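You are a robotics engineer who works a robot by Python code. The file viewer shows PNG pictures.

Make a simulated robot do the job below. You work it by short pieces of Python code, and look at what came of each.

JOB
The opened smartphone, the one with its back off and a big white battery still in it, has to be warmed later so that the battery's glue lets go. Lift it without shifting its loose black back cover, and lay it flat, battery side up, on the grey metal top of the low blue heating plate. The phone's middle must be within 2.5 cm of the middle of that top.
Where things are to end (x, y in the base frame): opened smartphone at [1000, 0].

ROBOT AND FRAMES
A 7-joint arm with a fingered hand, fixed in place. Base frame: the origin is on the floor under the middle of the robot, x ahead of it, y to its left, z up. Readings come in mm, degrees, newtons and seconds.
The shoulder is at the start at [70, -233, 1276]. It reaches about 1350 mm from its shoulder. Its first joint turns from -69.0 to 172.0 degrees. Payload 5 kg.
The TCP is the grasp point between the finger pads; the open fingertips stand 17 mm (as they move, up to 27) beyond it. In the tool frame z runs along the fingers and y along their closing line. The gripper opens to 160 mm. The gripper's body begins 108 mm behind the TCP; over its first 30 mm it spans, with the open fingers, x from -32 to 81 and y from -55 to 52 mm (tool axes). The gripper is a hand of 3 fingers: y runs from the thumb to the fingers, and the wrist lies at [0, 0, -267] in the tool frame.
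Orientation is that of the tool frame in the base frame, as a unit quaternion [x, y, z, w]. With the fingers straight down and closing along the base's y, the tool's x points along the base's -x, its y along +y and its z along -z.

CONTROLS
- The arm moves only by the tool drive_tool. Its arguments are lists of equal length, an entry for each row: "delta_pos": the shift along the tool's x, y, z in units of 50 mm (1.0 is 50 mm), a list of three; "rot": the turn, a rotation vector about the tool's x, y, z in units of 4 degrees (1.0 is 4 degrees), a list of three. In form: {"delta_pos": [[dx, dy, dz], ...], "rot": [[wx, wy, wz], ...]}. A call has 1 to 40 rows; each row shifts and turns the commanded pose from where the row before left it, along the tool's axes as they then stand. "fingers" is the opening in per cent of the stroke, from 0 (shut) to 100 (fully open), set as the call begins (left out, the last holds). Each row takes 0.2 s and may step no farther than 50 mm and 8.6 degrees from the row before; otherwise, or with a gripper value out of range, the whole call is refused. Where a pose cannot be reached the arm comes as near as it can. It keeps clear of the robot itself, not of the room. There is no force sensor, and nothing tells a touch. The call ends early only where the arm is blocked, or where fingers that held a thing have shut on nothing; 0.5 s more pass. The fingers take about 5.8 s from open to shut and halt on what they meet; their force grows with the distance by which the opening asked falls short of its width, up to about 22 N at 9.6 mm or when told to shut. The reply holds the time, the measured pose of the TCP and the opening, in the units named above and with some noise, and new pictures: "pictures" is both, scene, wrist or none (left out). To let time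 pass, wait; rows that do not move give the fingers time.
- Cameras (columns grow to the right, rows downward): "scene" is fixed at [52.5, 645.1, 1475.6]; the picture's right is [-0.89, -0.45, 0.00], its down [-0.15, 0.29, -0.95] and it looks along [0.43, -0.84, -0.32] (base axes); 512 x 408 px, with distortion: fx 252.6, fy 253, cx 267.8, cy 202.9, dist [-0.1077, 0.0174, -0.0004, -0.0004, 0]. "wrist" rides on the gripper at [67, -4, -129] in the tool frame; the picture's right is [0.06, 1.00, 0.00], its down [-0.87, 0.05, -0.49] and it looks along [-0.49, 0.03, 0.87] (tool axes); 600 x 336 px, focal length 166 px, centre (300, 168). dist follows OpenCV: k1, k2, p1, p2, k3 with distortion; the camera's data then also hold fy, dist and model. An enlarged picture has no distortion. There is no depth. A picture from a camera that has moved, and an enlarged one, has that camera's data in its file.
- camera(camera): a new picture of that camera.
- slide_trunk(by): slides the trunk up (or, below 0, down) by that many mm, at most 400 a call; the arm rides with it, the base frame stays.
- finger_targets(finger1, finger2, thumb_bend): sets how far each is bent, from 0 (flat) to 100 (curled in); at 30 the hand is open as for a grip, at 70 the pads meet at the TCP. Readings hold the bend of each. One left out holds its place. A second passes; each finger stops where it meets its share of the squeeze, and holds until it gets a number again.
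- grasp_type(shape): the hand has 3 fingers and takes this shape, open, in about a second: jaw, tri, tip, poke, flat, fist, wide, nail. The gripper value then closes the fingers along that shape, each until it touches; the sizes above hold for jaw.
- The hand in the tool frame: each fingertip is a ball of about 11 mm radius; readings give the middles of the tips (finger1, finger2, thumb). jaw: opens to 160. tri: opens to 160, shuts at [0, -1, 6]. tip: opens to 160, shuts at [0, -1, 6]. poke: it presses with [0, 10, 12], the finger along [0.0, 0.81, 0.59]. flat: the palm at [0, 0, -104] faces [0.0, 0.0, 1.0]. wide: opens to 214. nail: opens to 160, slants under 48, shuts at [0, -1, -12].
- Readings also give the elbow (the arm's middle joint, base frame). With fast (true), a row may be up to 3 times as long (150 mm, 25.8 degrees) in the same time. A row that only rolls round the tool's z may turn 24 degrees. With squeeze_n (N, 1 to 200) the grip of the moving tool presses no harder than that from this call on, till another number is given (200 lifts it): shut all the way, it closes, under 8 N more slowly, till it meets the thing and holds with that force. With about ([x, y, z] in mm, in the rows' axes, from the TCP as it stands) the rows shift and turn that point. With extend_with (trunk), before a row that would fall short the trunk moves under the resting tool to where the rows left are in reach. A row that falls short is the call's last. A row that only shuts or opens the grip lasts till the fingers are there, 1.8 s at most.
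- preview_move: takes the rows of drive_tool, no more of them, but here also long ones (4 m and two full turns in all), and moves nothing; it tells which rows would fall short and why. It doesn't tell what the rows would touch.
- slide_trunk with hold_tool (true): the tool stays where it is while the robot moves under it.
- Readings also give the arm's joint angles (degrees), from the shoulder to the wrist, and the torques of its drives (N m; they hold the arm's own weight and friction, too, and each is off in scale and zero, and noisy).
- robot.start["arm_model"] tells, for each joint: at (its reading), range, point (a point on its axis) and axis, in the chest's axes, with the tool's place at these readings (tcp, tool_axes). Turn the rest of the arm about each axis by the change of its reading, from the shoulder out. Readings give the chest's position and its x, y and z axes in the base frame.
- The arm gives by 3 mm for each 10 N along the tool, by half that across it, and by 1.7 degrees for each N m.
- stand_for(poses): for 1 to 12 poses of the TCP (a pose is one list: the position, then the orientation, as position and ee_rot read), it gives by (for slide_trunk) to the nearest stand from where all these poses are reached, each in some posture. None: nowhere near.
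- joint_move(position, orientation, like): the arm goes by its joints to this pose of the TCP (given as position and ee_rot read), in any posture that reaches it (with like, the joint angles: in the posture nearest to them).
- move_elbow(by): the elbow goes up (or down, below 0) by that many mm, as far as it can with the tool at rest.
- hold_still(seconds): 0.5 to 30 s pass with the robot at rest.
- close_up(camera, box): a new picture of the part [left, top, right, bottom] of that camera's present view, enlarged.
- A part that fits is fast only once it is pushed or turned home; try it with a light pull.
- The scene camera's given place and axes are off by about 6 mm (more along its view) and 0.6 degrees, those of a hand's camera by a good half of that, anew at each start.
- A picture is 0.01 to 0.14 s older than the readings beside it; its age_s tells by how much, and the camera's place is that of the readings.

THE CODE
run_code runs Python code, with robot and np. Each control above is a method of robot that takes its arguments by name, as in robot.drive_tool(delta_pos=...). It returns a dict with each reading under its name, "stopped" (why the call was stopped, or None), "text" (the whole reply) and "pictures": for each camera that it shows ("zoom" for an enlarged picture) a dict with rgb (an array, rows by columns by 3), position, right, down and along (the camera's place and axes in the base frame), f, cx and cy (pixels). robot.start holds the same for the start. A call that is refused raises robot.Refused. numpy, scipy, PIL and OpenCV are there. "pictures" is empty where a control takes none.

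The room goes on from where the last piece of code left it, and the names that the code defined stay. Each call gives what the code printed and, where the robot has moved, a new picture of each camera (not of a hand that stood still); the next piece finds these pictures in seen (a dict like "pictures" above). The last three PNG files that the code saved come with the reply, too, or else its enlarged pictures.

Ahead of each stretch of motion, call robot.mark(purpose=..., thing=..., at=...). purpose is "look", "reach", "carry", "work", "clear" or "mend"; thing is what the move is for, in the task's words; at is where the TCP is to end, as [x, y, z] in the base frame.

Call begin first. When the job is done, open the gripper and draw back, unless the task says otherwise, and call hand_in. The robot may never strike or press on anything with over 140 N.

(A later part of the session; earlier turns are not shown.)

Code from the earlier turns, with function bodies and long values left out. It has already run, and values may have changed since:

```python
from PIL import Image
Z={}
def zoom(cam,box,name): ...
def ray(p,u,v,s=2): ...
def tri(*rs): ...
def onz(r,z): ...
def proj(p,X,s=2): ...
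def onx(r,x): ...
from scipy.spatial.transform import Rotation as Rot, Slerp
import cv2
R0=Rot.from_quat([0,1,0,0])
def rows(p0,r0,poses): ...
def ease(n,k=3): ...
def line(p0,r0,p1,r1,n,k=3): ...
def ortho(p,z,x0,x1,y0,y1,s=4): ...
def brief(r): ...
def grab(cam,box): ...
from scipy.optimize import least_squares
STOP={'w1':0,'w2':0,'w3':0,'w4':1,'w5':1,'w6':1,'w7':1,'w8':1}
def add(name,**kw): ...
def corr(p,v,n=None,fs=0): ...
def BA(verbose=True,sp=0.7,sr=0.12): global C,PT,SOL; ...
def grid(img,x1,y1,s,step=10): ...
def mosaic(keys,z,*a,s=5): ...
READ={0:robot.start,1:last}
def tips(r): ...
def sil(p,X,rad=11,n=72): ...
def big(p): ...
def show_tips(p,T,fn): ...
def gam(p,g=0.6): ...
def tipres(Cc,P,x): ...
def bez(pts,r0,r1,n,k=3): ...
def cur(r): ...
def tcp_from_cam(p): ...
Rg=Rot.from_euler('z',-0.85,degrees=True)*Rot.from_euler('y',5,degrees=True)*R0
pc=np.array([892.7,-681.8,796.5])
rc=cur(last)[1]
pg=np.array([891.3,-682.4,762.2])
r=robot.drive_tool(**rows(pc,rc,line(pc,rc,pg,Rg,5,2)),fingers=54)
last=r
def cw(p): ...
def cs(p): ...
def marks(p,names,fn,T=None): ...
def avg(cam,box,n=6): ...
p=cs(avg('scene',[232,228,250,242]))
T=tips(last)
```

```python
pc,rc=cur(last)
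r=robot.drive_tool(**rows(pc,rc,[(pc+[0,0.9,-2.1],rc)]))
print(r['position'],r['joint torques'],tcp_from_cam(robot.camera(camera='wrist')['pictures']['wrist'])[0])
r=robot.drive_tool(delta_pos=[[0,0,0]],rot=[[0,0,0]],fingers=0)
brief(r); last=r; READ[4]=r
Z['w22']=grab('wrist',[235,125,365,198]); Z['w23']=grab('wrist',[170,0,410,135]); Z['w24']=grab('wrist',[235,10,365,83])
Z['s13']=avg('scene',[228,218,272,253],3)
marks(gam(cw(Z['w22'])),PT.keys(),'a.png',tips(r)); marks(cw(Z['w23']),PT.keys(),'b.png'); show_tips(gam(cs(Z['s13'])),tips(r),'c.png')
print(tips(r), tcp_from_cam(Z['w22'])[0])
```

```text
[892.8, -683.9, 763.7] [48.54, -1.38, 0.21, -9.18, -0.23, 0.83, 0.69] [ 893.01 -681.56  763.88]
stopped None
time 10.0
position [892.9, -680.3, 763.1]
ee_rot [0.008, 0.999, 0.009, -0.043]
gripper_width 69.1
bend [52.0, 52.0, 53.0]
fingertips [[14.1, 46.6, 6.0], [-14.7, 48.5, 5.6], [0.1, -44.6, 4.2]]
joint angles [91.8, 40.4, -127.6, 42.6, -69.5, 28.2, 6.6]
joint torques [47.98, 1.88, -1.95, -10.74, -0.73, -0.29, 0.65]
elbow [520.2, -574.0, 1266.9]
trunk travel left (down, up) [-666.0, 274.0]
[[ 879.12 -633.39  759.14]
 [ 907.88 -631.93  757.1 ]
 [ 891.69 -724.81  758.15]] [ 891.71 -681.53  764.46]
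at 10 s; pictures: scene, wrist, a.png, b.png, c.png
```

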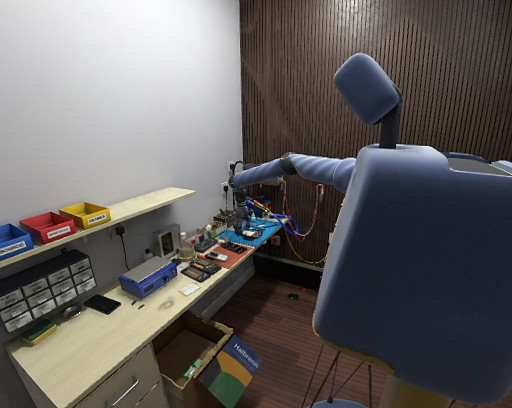

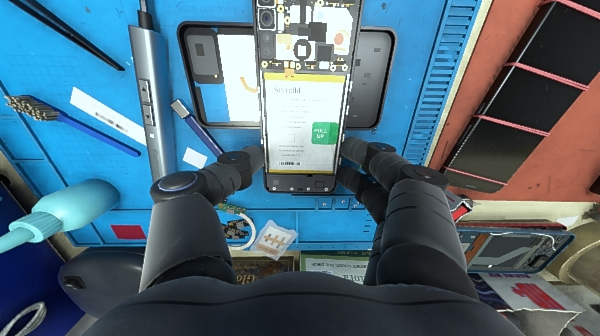

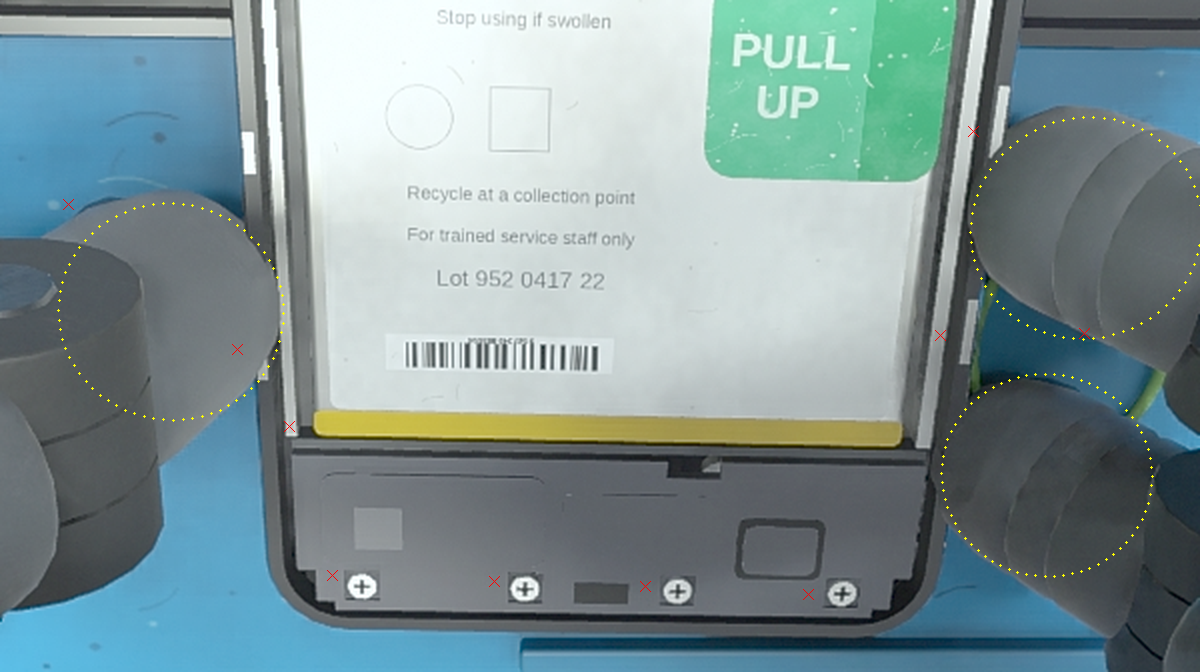

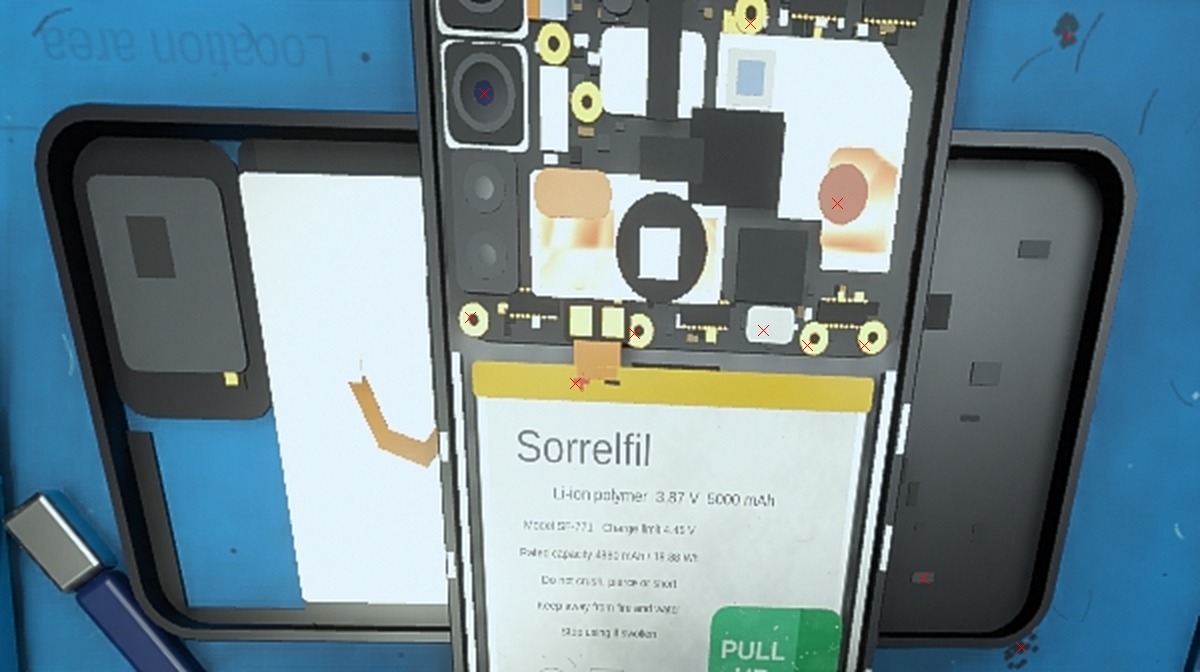

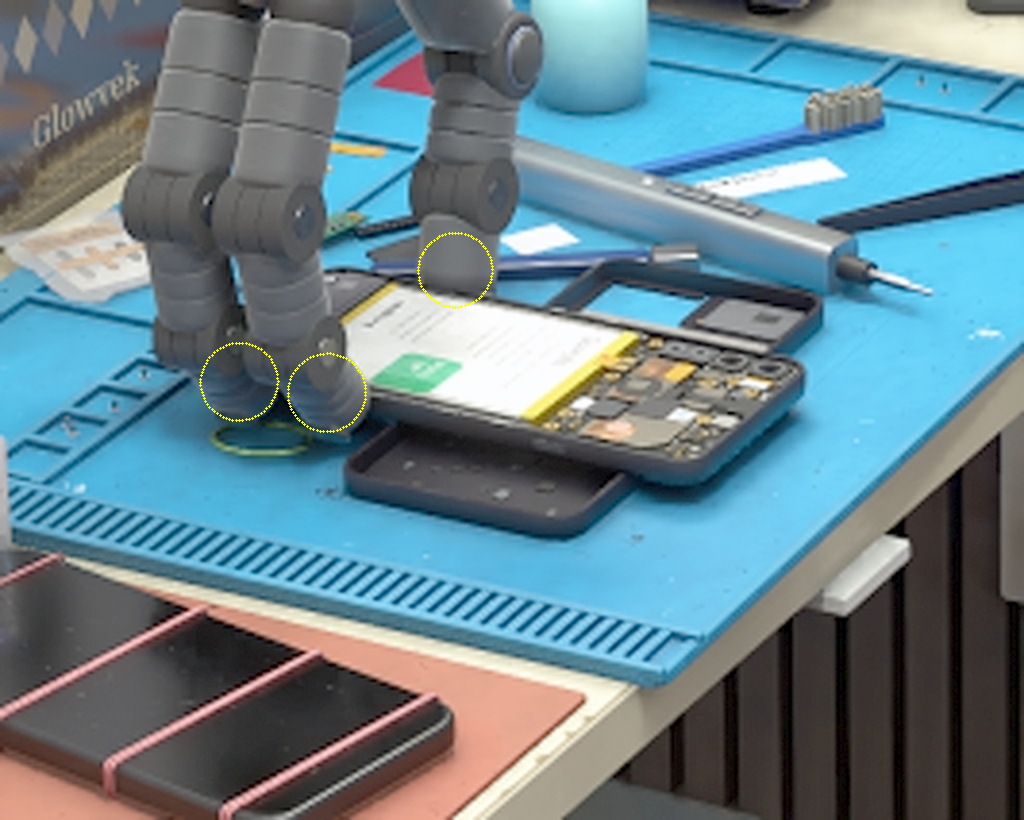

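```python
robot.mark(purpose='carry',thing='opened smartphone',at=[955,5,846])
pc,rc=cur(last)
r=robot.drive_tool(**rows(pc,Rg,[(pc+[0,0,h],Rg) for h in (2,5,9,14,19,22)]))
brief(r); last=r; READ[5]=r
Z['w25']=grab('wrist',[235,125,365,198]); Z['w26']=grab('wrist',[170,0,410,135])
Z['s14']=avg('scene',[228,218,272,253],3)
marks(gam(cw(Z['w25'])),[],'a.png',tips(r)); marks(cw(Z['w26']),['cv1','m_spot','m_spot2'],'b.png'); show_tips(gam(cs(Z['s14'])),tips(r),'c.png')
print(tips(r), tcp_from_cam(Z['w25'])[0])
```

```text
stopped stopped in row 6: the held thing left the tool; the commanded pose is now the measured one
time 11.7
position [892.1, -683.3, 782.6]
ee_rot [0.009, 0.999, 0.001, -0.044]
gripper_width 33.4
bend [67.0, 65.0, 64.0]
fingertips [[14.6, 19.1, 2.2], [-14.3, 22.2, 2.8], [0.2, -15.9, -0.9]]
joint angles [93.7, 41.1, -127.6, 44.4, -71.0, 26.9, 6.9]
joint torques [53.15, -1.69, 1.19, -10.04, -0.77, 0.94, 0.47]
elbow [513.8, -581.1, 1281.5]
trunk travel left (down, up) [-665.0, 275.0]
[[ 877.71 -663.94  781.72]
 [ 906.5  -661.35  778.58]
 [ 891.69 -699.2   783.49]] [ 890.74 -683.22  783.55]
at 12 s; pictures: scene, wrist, a.png, b.png, c.png
```

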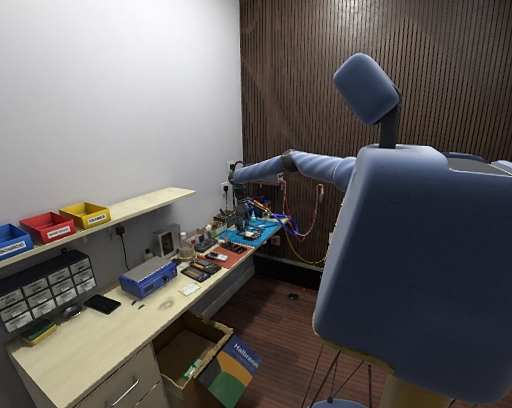

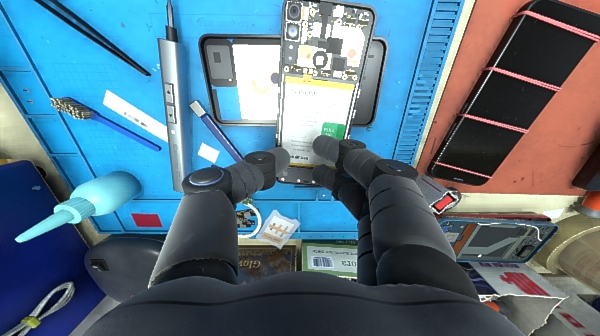

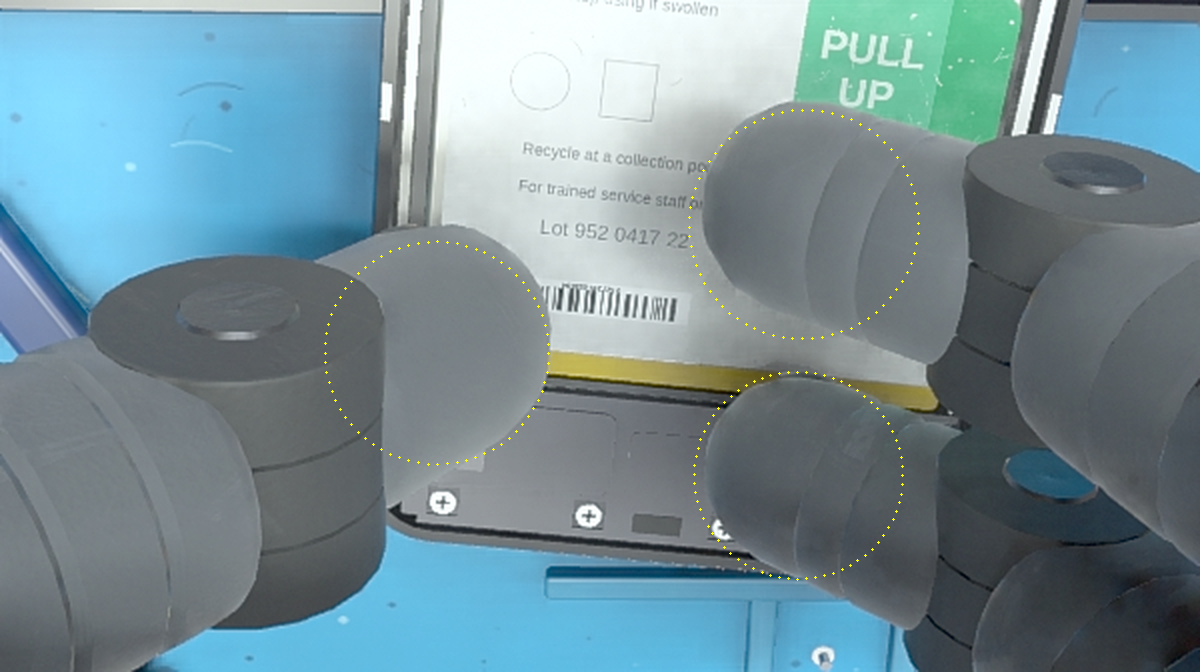

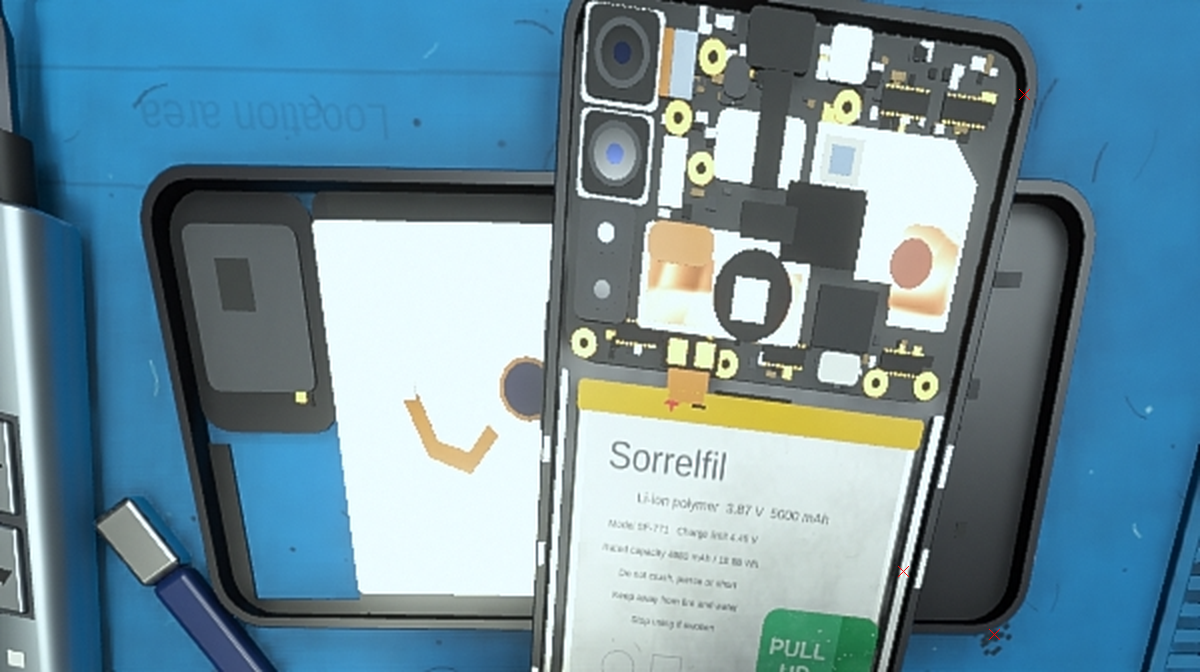

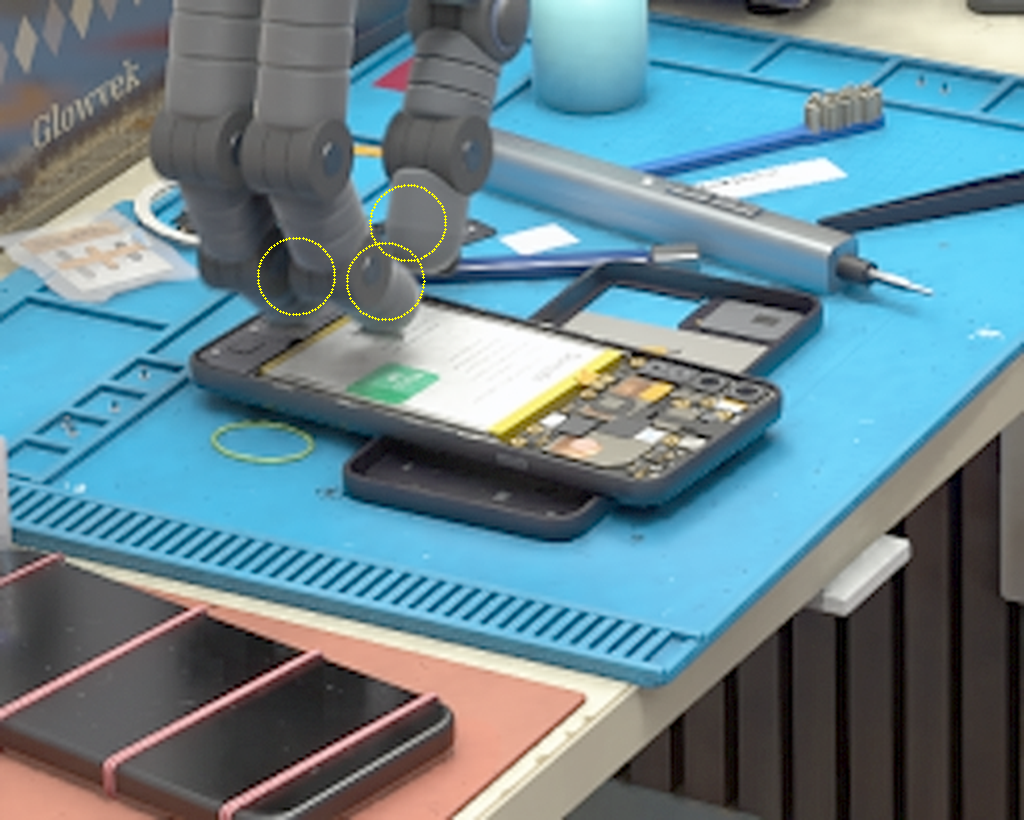

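```python
PH={k:PT[k].copy() for k in ('g1','g2','g3','g4','g5','g6','pink','white','plus','cam1','cam2','sc1','sc2','sc3','sc4')}
PC0=np.array([847.8,-681.7,753.5]); PR0=Rot.from_euler('z',-0.9,degrees=True)
PL={k:PR0.inv().apply(v-PC0) for k,v in PH.items()}
def pnp(obs,c0=PC0,r0=PR0,flat=False):
    def pose(x): return c0+x[:3],Rot.from_rotvec(np.radians(x[3:]))*r0
    def res(x):
        c,R=pose(x); o=[proj(p,c+R.apply(PL[k]))-np.array(uv)-0.5 for p,k,uv in obs]
        if flat: o.append(x[3:5]*100)
        return np.concatenate(o)
    s=least_squares(res,np.zeros(6)); c,R=pose(s.x); print('phone',c,R.as_euler('xyz',degrees=True),'rms',np.sqrt(np.mean(s.fun**2))); return c,R
a,b=cw(Z['w22']),cw(Z['w23'])
c4,R4=pnp([(a,'sc1',(362,586)),(a,'sc2',(525,588)),(a,'sc3',(677,591)),(a,'sc4',(842,594)),(b,'g1',(473,320)),(b,'g2',(872,337)),(b,'g3',(814,338)),(b,'g4',(751,13)),(b,'pink',(843,194)),(b,'cam2',(483,93)),(b,'plus',(581,382))])
print('tips in phone frame',R4.inv().apply(tcp_from_cam(Z['w22'])[0]+tcp_from_cam(Z['w22'])[1].apply(READ[4]['fingertips'])-c4))
a,b=cw(Z['w25']),cw(Z['w26'])
ob=[(a,'sc1',(442,502)),(a,'sc2',(588,515)),(b,'g1',(583,343)),(b,'g2',(926,385)),(b,'g3',(875,383)),(b,'g4',(847,107)),(b,'g5',(712,56)),(b,'pink',(911,263)),(b,'cam2',(614,153)),(b,'cam1',(622,52)),(b,'plus',(671,404))]
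c5,R5=pnp(ob); c5,R5=pnp(ob,flat=True)
C['w26']=cw(Z['w26']); C['w25']=cw(Z['w25']); C['w21']=cw(Z['w21'])
Image.fromarray(np.hstack([mosaic(['w13','w21'],749.5,730,980,-790,-590,s=3.5),mosaic(['w25','w26'],749.5,730,980,-790,-590,s=3.5)])).save('a.png')
im=mosaic(['w4','w13','w17','w15','w16'],742,720,980,-760,-570,s=4)
def px(X,x1=980,y1=-570,s=4): return int((y1-X[1])*s),int((x1-X[0])*s)
cv2.polylines(im,[np.array([px(c5+R5.apply([a,b,0])) for a,b in((81,37),(81,-37),(-81,-37),(-81,37))])],True,(255,0,0),1)
for a in (92,-92):
    for b in (15,0,-15): cv2.circle(im,px(c5+R5.apply([a,b,0])),8,(255,255,0),1)
Image.fromarray(im).save('b.png')
p=cs(avg('scene',[224,226,244,242])); Z['s15']=p; Image.fromarray(big(p)).save('c.png')
```

```text
phone [ 847.55 -680.11  754.99] [-0.1   0.02  0.54] rms 0.4398848634817338
tips in phone frame [[ 30.88  45.2    5.48]
 [ 59.65  46.34   3.46]
 [ 42.45 -46.35   4.58]]
phone [ 848.81 -668.88  754.36] [ 0.15  0.08 -4.03] rms 0.3676055437095937
phone [ 848.79 -668.88  754.31] [ 0.    0.   -4.04] rms 0.3746064862578032
at 13 s; pictures: a.png, b.png, c.png
```

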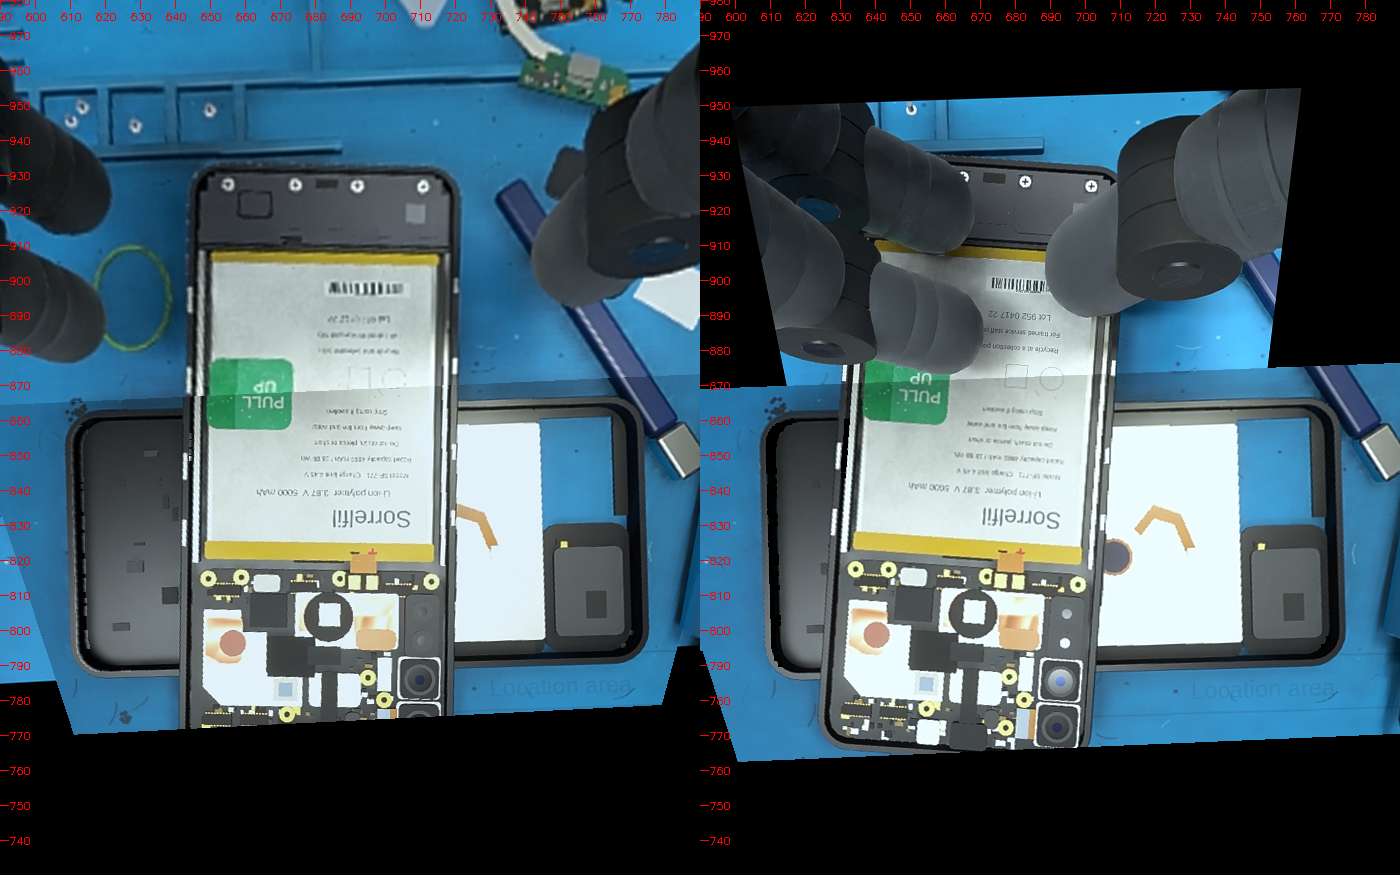

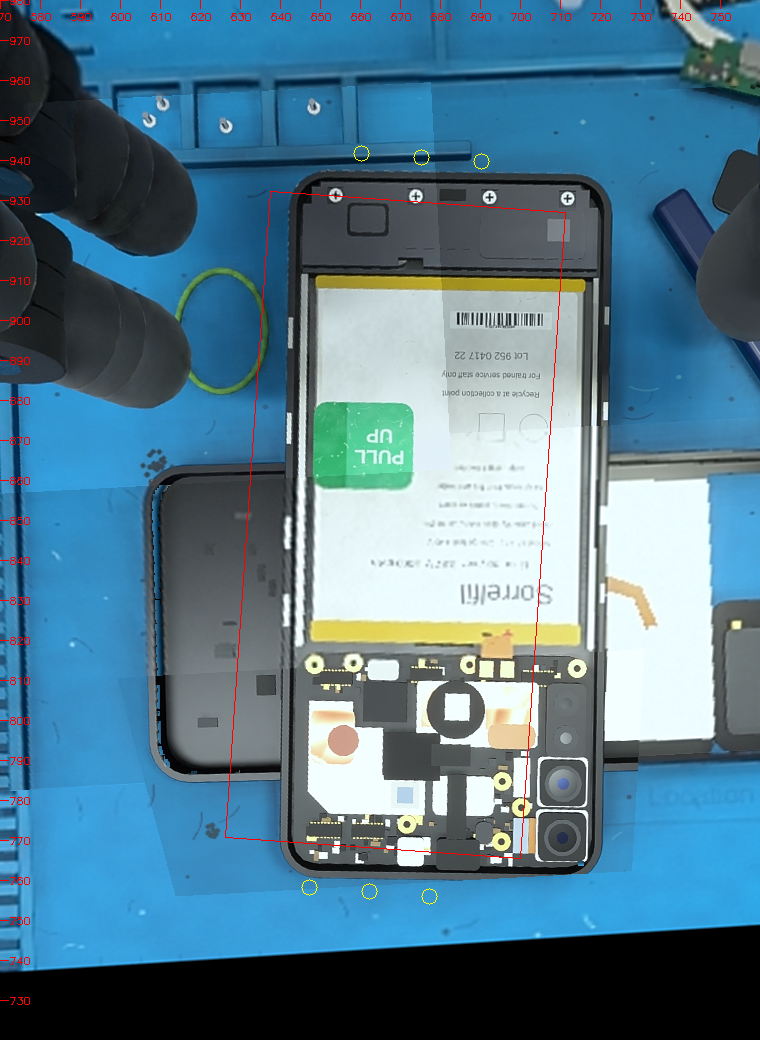

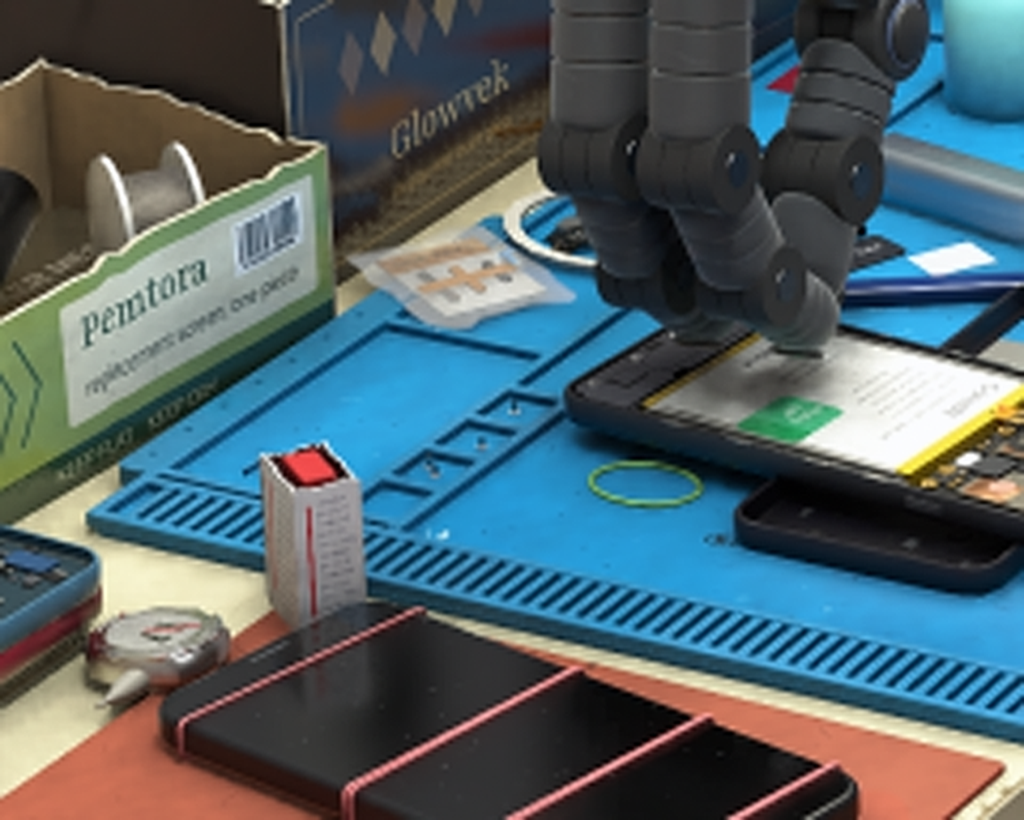

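```python
def toolpt(key,uv,xt):
    p=cw(Z[key]); t,R=tcp_from_cam(Z[key]); o,d=ray(p,*uv); o=R.inv().apply(o-t); d=R.inv().apply(d); return o+d*(xt-o[0])/d[0]
for hw in (10,11,12):
    print(hw)
    for key,uv,xt,tip in (('w12',(680,194),15+hw,(91,6)),('w11',(97,465),hw+1,(-92,5)),('w10',(753,179),15+hw,(66.6,6.6)),('w9',(521,243),hw+1,(-68,5.3)),('w18',(1059,450),15+hw,(53,6.2)),('w18',(206,495),hw+1,(-54.8,5.2))):
        q=toolpt(key,uv,xt); v=np.array(tip)-q[1:]; print(key,q,'len',round(np.linalg.norm(v),1),'slant in',round(np.degrees(np.arctan2(-v[0]*np.sign(tip[0]),v[1])),1))
Image.fromarray(np.vstack([big(gam(Z['s13']))[300:520,120:520],big(gam(Z['s14']))[300:520,120:520]])).resize((1000,1100),Image.LANCZOS).save('a.png')
show_tips(gam(cs(Z['s4'])),tips(robot.start),'b.png'); Image.open('b.png').crop((250,380,780,760)).resize((1325,950),Image.LANCZOS).save('b.png')
```

```text
10
w12 [ 25.    88.78 -13.88] len 20.0 slant in -6.4
w11 [ 11.   -88.21 -15.71] len 21.1 slant in -10.4
w10 [ 25.    77.18 -14.52] len 23.6 slant in 26.6
w9 [ 11.   -72.27 -16.36] len 22.1 slant in 11.2
w18 [ 25.    68.54 -12.45] len 24.3 slant in 39.8
w18 [ 11.   -60.65 -15.79] len 21.8 slant in 15.6
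11
w12 [ 26.    86.72 -16.53] len 22.9 slant in -10.7
w11 [ 12.   -86.8  -17.71] len 23.3 slant in -12.9
w10 [ 26.    75.38 -17.16] len 25.3 slant in 20.3
w9 [ 12.   -71.13 -18.35] len 23.9 slant in 7.5
w18 [ 26.    66.92 -15.14] len 25.5 slant in 33.1
w18 [ 12.   -59.71 -17.79] len 23.5 slant in 12.1
12
w12 [ 27.    84.67 -19.19] len 26.0 slant in -14.1
w11 [ 13.   -85.39 -19.71] len 25.6 slant in -15.0
w10 [ 27.    73.57 -19.8 ] len 27.3 slant in 14.8
w9 [ 13.   -69.99 -20.34] len 25.7 slant in 4.4
w18 [ 27.    65.31 -17.83] len 27.0 slant in 27.1
w18 [ 13.   -58.76 -19.79] len 25.3 slant in 9.0
at 13 s; pictures: a.png, b.png
```

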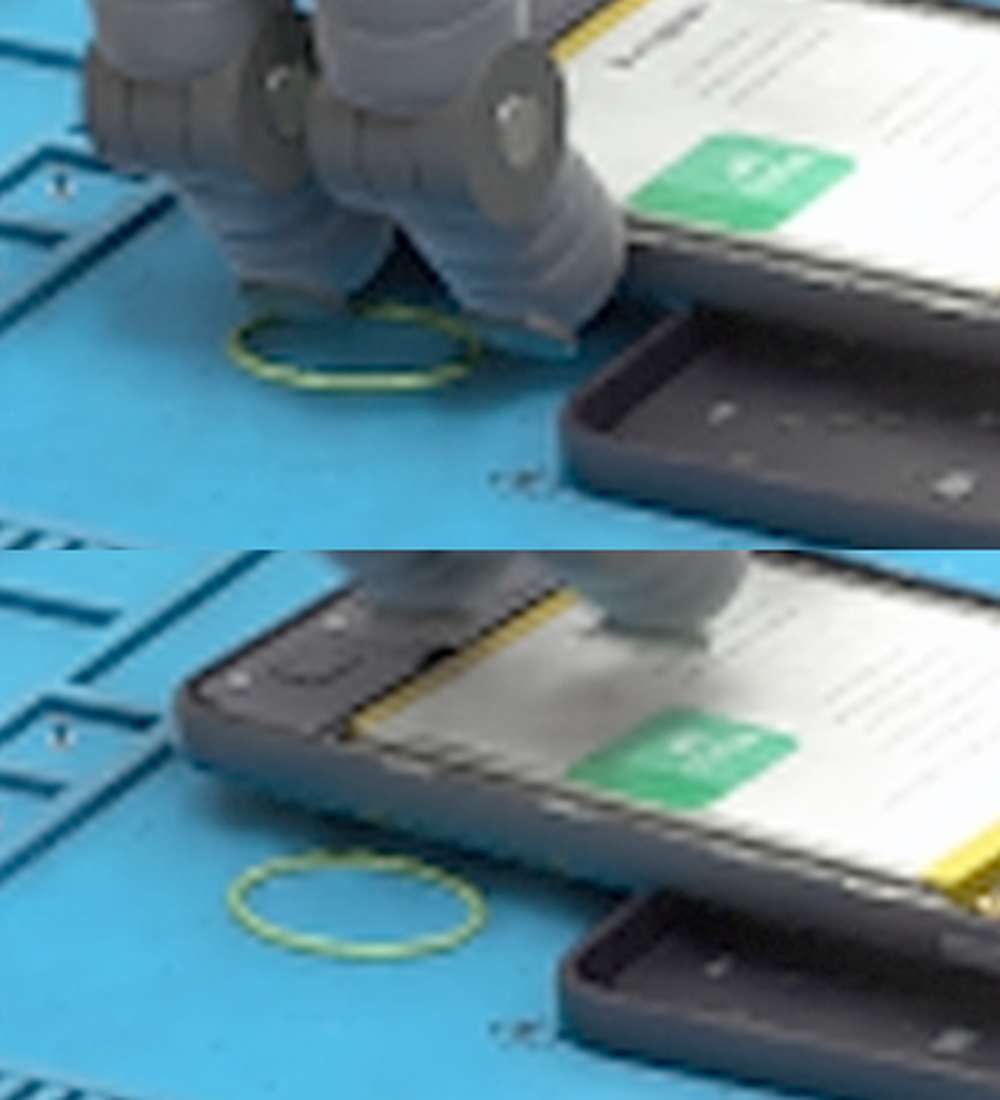

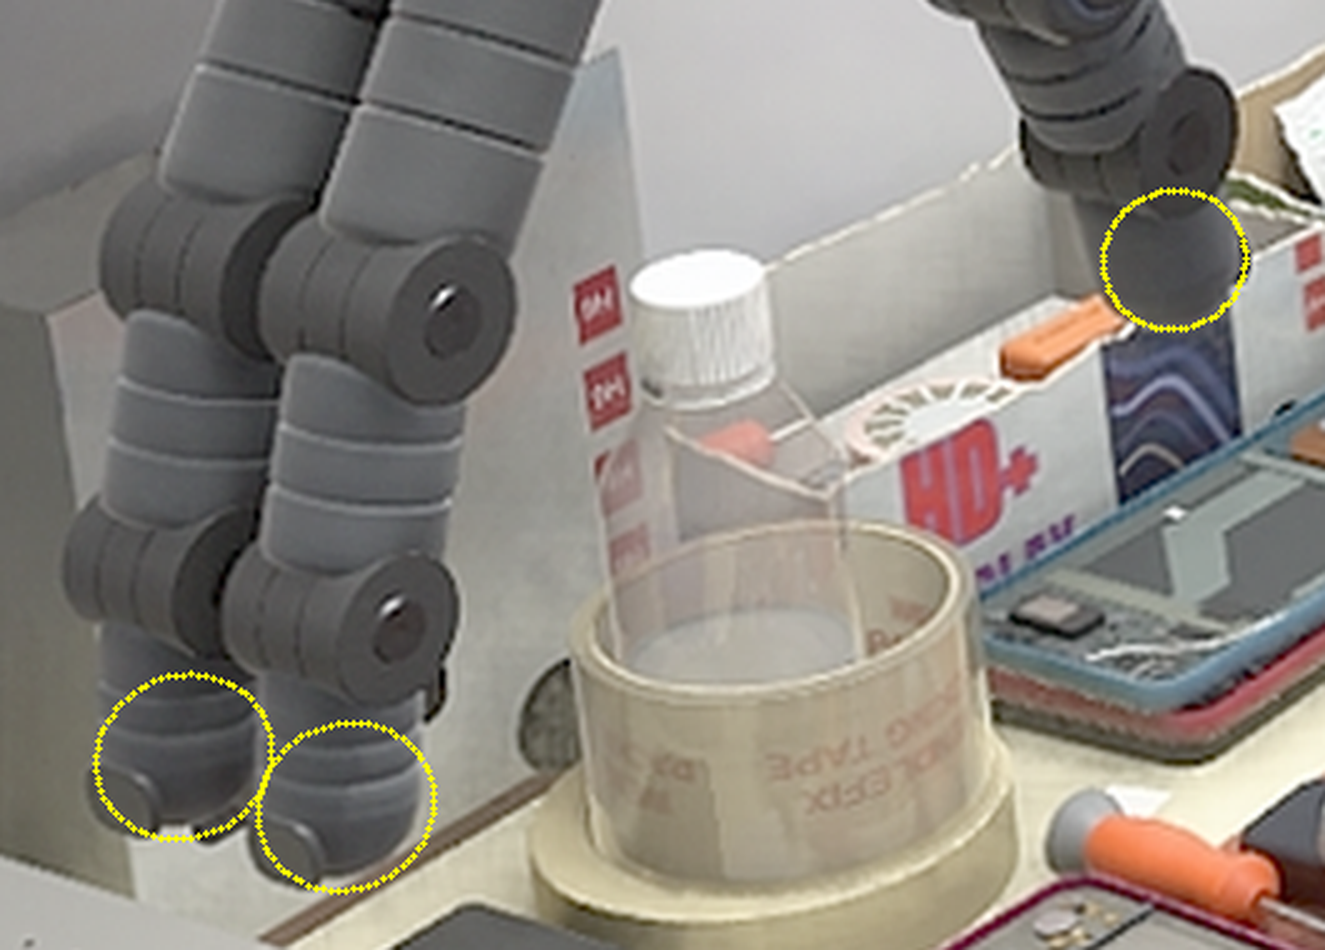

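```python
def Rtool(yaw,lean): return Rot.from_euler('z',yaw,degrees=True)*Rot.from_euler('y',-lean,degrees=True)*R0
Rg=Rtool(86,6); print(Rg.as_matrix()*100)
pc,rc=cur(last); pu=np.array([849,-670,812.])
P=bez([pc,pc+[0,0,25],pu],rc,Rg,13,3)
test=P[::3]+[(pu,Rg),(pu-[0,0,52],Rg),(pu+[0,0,80],Rg)]+line(pu+[0,0,80],Rg,[880,3,890],Rtool(0,10),8,1)+[(np.array([987,3,846]),Rtool(0,13))]
t=robot.preview_move(**rows(pc,rc,test))['text']; print(t)
if t.startswith('every'):
    robot.mark(purpose='mend',thing='opened smartphone',at=[849,-670,761])
    r=robot.drive_tool(**rows(pc,rc,P),fingers=75)
    print(r['stopped'],r['position'],r['time'])
    if not r['stopped']:
        r=robot.grasp_type(shape='wide')
    brief(r); last=r
    zoom('scene',[215,195,285,251],'s16')
```

```text
[[ -6.94 -99.76   0.73]
 [-99.21   6.98  10.43]
 [-10.45  -0.   -99.45]]
every row is in reach
fingertips at the last pose, as now bent (base frame): [[973.0, 16.0, 837.0], [1003.0, 17.0, 843.0], [988.0, -9.0, 841.0]]
None [848.3, -669.5, 813.0] 15.7
stopped None
time 16.6
position [848.4, -669.5, 812.8]
ee_rot [-0.68, 0.732, 0.033, 0.038]
gripper_width 211.8
bend [9.0, 9.0, 0.0]
fingertips [[14.9, 116.6, -11.1], [-15.3, 117.2, -10.7], [0.0, -117.9, -14.5]]
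joint angles [99.3, 53.2, -124.1, 63.4, -66.2, 21.8, -73.4]
joint torques [46.46, -5.79, 5.95, -7.99, -0.31, 0.99, 0.53]
elbow [428.7, -665.4, 1316.8]
trunk travel left (down, up) [-665.0, 275.0]
s16 {'position': array([  52.5,  645.1, 1475.6]), 'right': array([-0.89, -0.45,  0.  ]), 'down': array([-0.15,  0.29, -0.95]), 'along': array([ 0.43, -0.84, -0.32]), 'f': 1834.6, 'cx': 386.6, 'cy': 57.3, 'age_s': 0.031, 'rgb': (410, 512, 3)}
at 17 s; pictures: scene, wrist, s16.png
```

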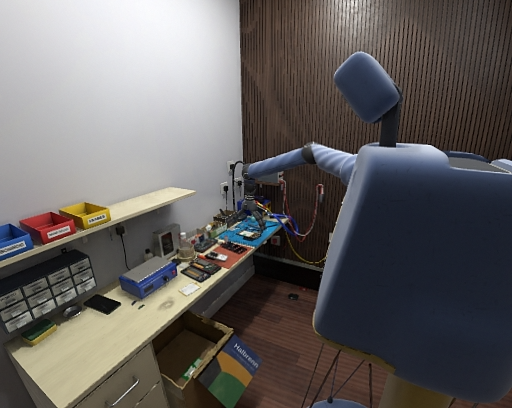

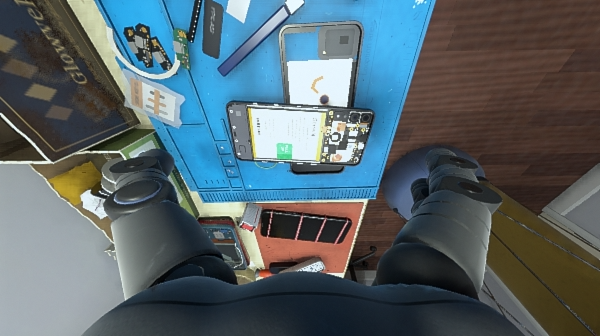

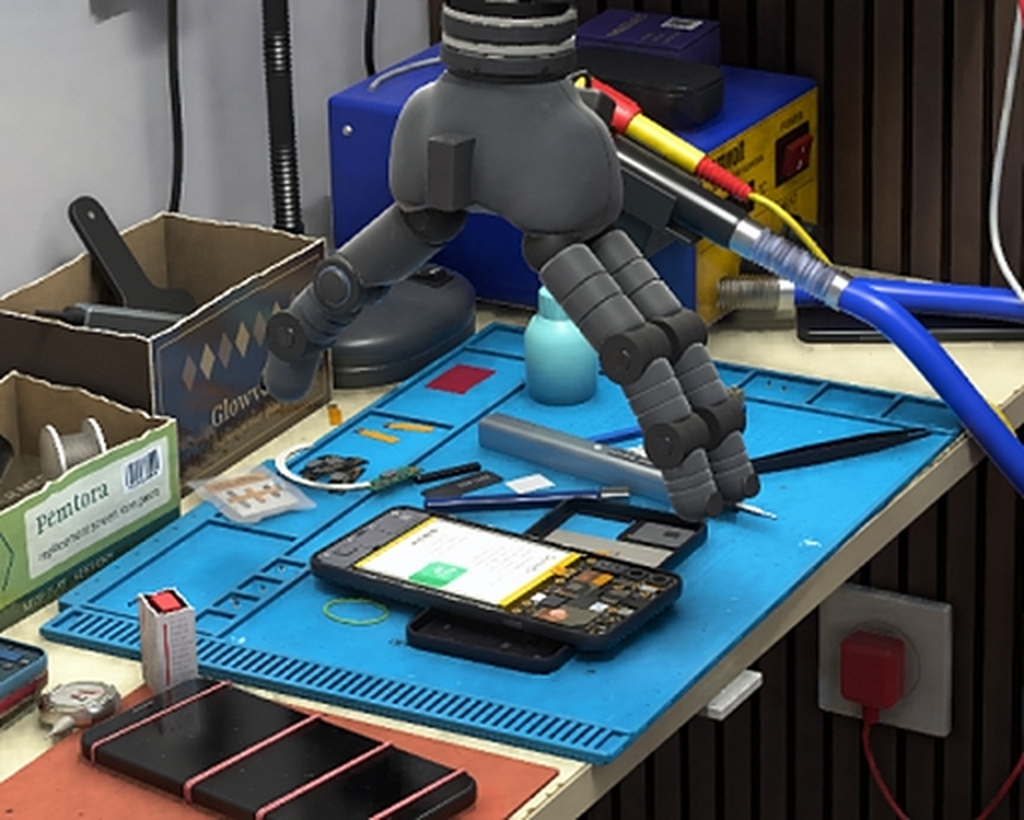

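```python
READ[6]=last
zoom('wrist',[205,98,315,165],'w27'); zoom('wrist',[285,100,395,170],'w28'); zoom('wrist',[200,135,310,197],'w29')
marks(cw(Z['w27']),[c5+R5.apply(v) for v in PL.values()],'w27.png'); marks(cw(Z['w28']),[c5+R5.apply(v) for v in PL.values()],'w28.png');  marks(cw(Z['w29']),['m_wspot','m_spot2','m_d3','m_ring'],'w29.png')
```

```text
w27 {'position': array([ 845.9, -748.2,  935.9]), 'right': array([-1.  ,  0.01, -0.01]), 'down': array([0.01, 0.82, 0.58]), 'along': array([ 0.01,  0.58, -0.82]), 'f': 834.3, 'cx': 500.6, 'cy': 351.0, 'age_s': 0.031, 'rgb': (336, 600, 3)}
w28 {'position': array([ 845.9, -748.2,  935.9]), 'right': array([-1.  ,  0.01, -0.01]), 'down': array([0.01, 0.82, 0.58]), 'along': array([ 0.01,  0.58, -0.82]), 'f': 798.6, 'cx': 108.0, 'cy': 326.4, 'age_s': 0.031, 'rgb': (336, 600, 3)}
w29 {'position': array([ 845.9, -748.2,  935.9]), 'right': array([-1.  ,  0.01, -0.01]), 'down': array([0.01, 0.82, 0.58]), 'along': array([ 0.01,  0.58, -0.82]), 'f': 901.6, 'cx': 543.9, 'cy': 178.8, 'age_s': 0.031, 'rgb': (336, 600, 3)}
at 17 s; pictures: w27.png, w28.png, w29.png
```

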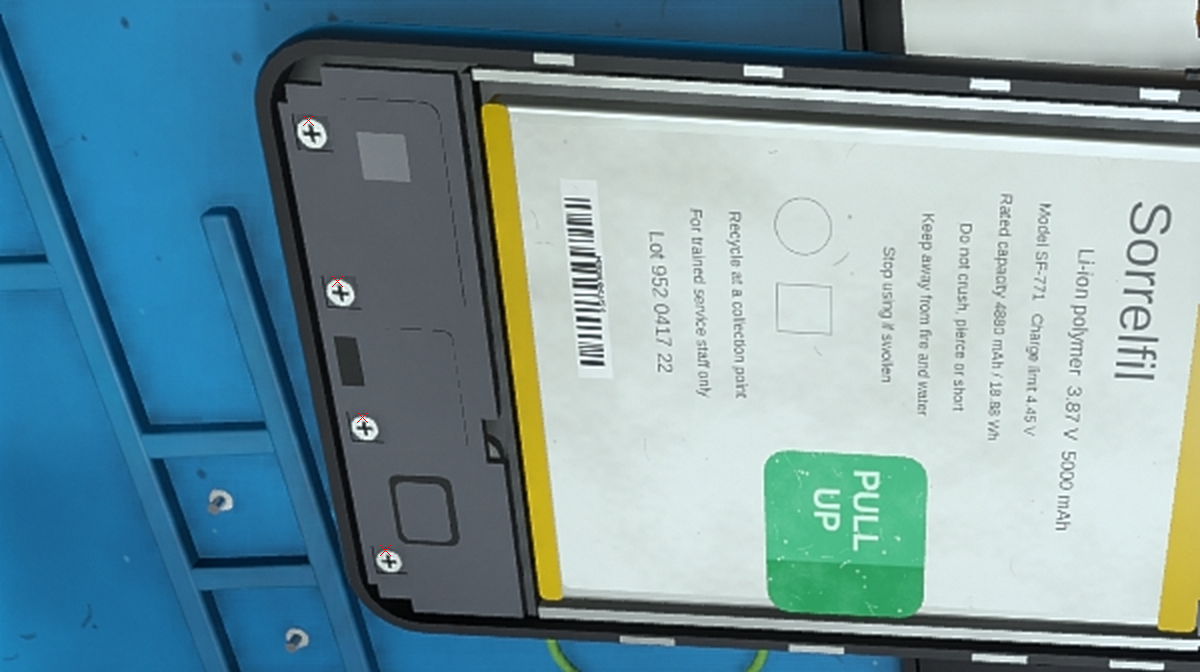

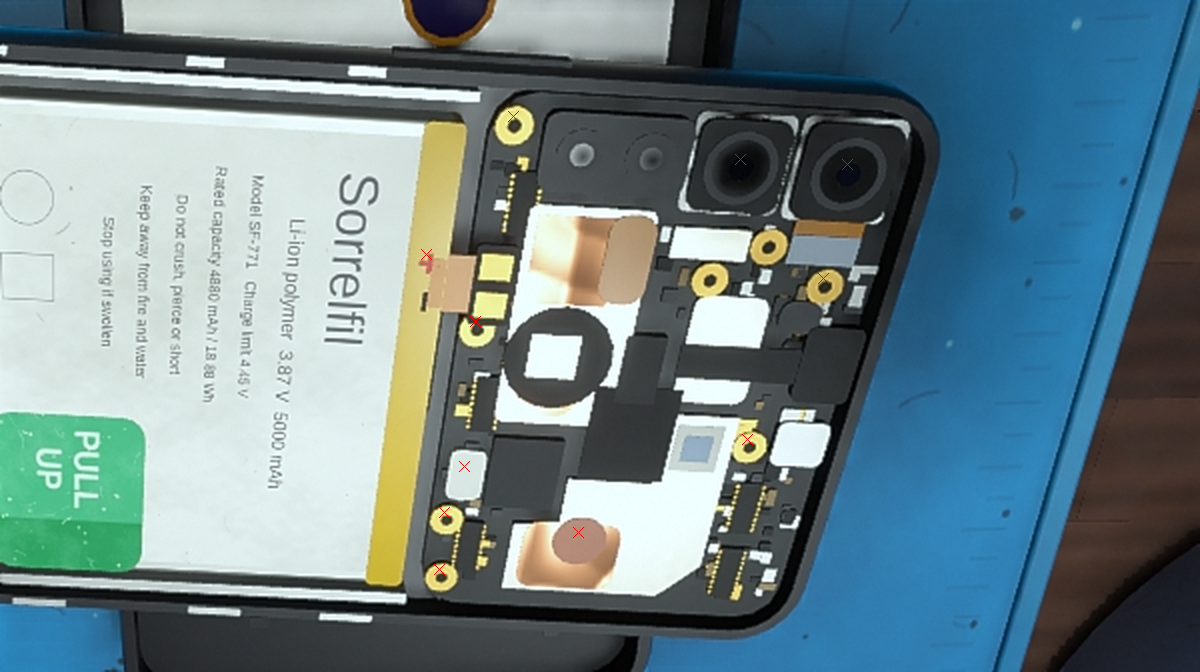

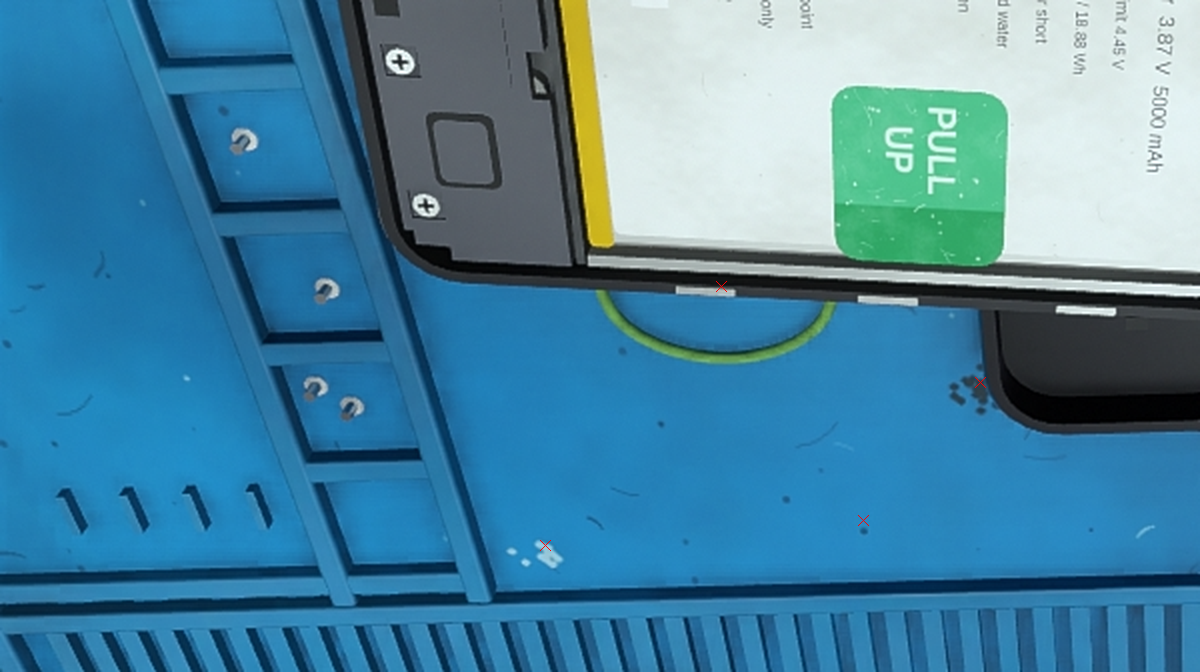

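```python
a,b=cw(Z['w27']),cw(Z['w28'])
ob=[(a,'sc1',(311,133)),(a,'sc2',(340,292)),(a,'sc3',(365,428)),(a,'sc4',(388,561)),(b,'g1',(513,125)),(b,'g2',(440,577)),(b,'g3',(446,519)),(b,'g4',(749,446)),(b,'g5',(824,287)),(b,'pink',(578,540)),(b,'cam2',(742,168)),(b,'cam1',(849,174))]
c6,R6=pnp(ob); c6,R6=pnp(ob,flat=True)
pc,rc=cur(last); pc=(pc+tcp_from_cam(Z['w27'])[0])/2
pg=np.array([848.6,-670.3,761.0])
r=robot.drive_tool(**rows(pc,rc,line(pc,rc,pg,Rg,7,2)),fingers=82)
brief(r); last=r; READ[7]=r
Z['w30']=grab('wrist',[170,100,310,178]); Z['w31']=grab('wrist',[300,105,450,195]); Z['s17']=avg('scene',[226,218,270,253],3)
marks(gam(cw(Z['w30'])),[c6+R6.apply(v) for v in PL.values()],'a.png',tips(r)); marks(gam(cw(Z['w31'])),[c6+R6.apply(v) for v in PL.values()],'b.png',tips(r)); show_tips(gam(cs(Z['s17'])),tips(r),'c.png')
print(tips(r), tcp_from_cam(Z['w30'])[0]); print(robot.preview_move(delta_pos=[[0,0,0]],rot=[[0,0,0]])['text'])
```

```text
phone [ 848.6  -667.81  754.7 ] [-0.1   0.02 -3.9 ] rms 0.6517377391321327
phone [ 848.59 -667.8   754.69] [-0.    0.   -3.92] rms 0.6357084928186143
stopped None
time 18.5
position [848.5, -669.6, 760.0]
ee_rot [-0.68, 0.731, 0.04, 0.038]
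gripper_width 176.7
bend [25.0, 24.0, 22.0]
fingertips [[14.7, 97.5, 2.2], [-14.4, 98.9, 1.4], [-0.2, -100.4, -0.1]]
joint angles [94.4, 51.9, -123.5, 60.2, -62.9, 22.6, -73.9]
joint torques [47.2, -2.18, 5.16, -7.51, -0.16, 1.03, 0.54]
elbow [443.4, -655.5, 1287.5]
trunk travel left (down, up) [-665.0, 275.0]
[[ 750.2  -676.93  756.86]
 [ 750.9  -648.07  760.86]
 [ 948.65 -676.62  759.44]] [ 848.06 -669.84  758.63]
every row is in reach
fingertips at the last pose, as now bent (base frame): [[749.0, -678.0, 757.0], [751.0, -648.0, 760.0], [948.0, -677.0, 760.0]]
at 18 s; pictures: scene, wrist, a.png, b.png, c.png
```

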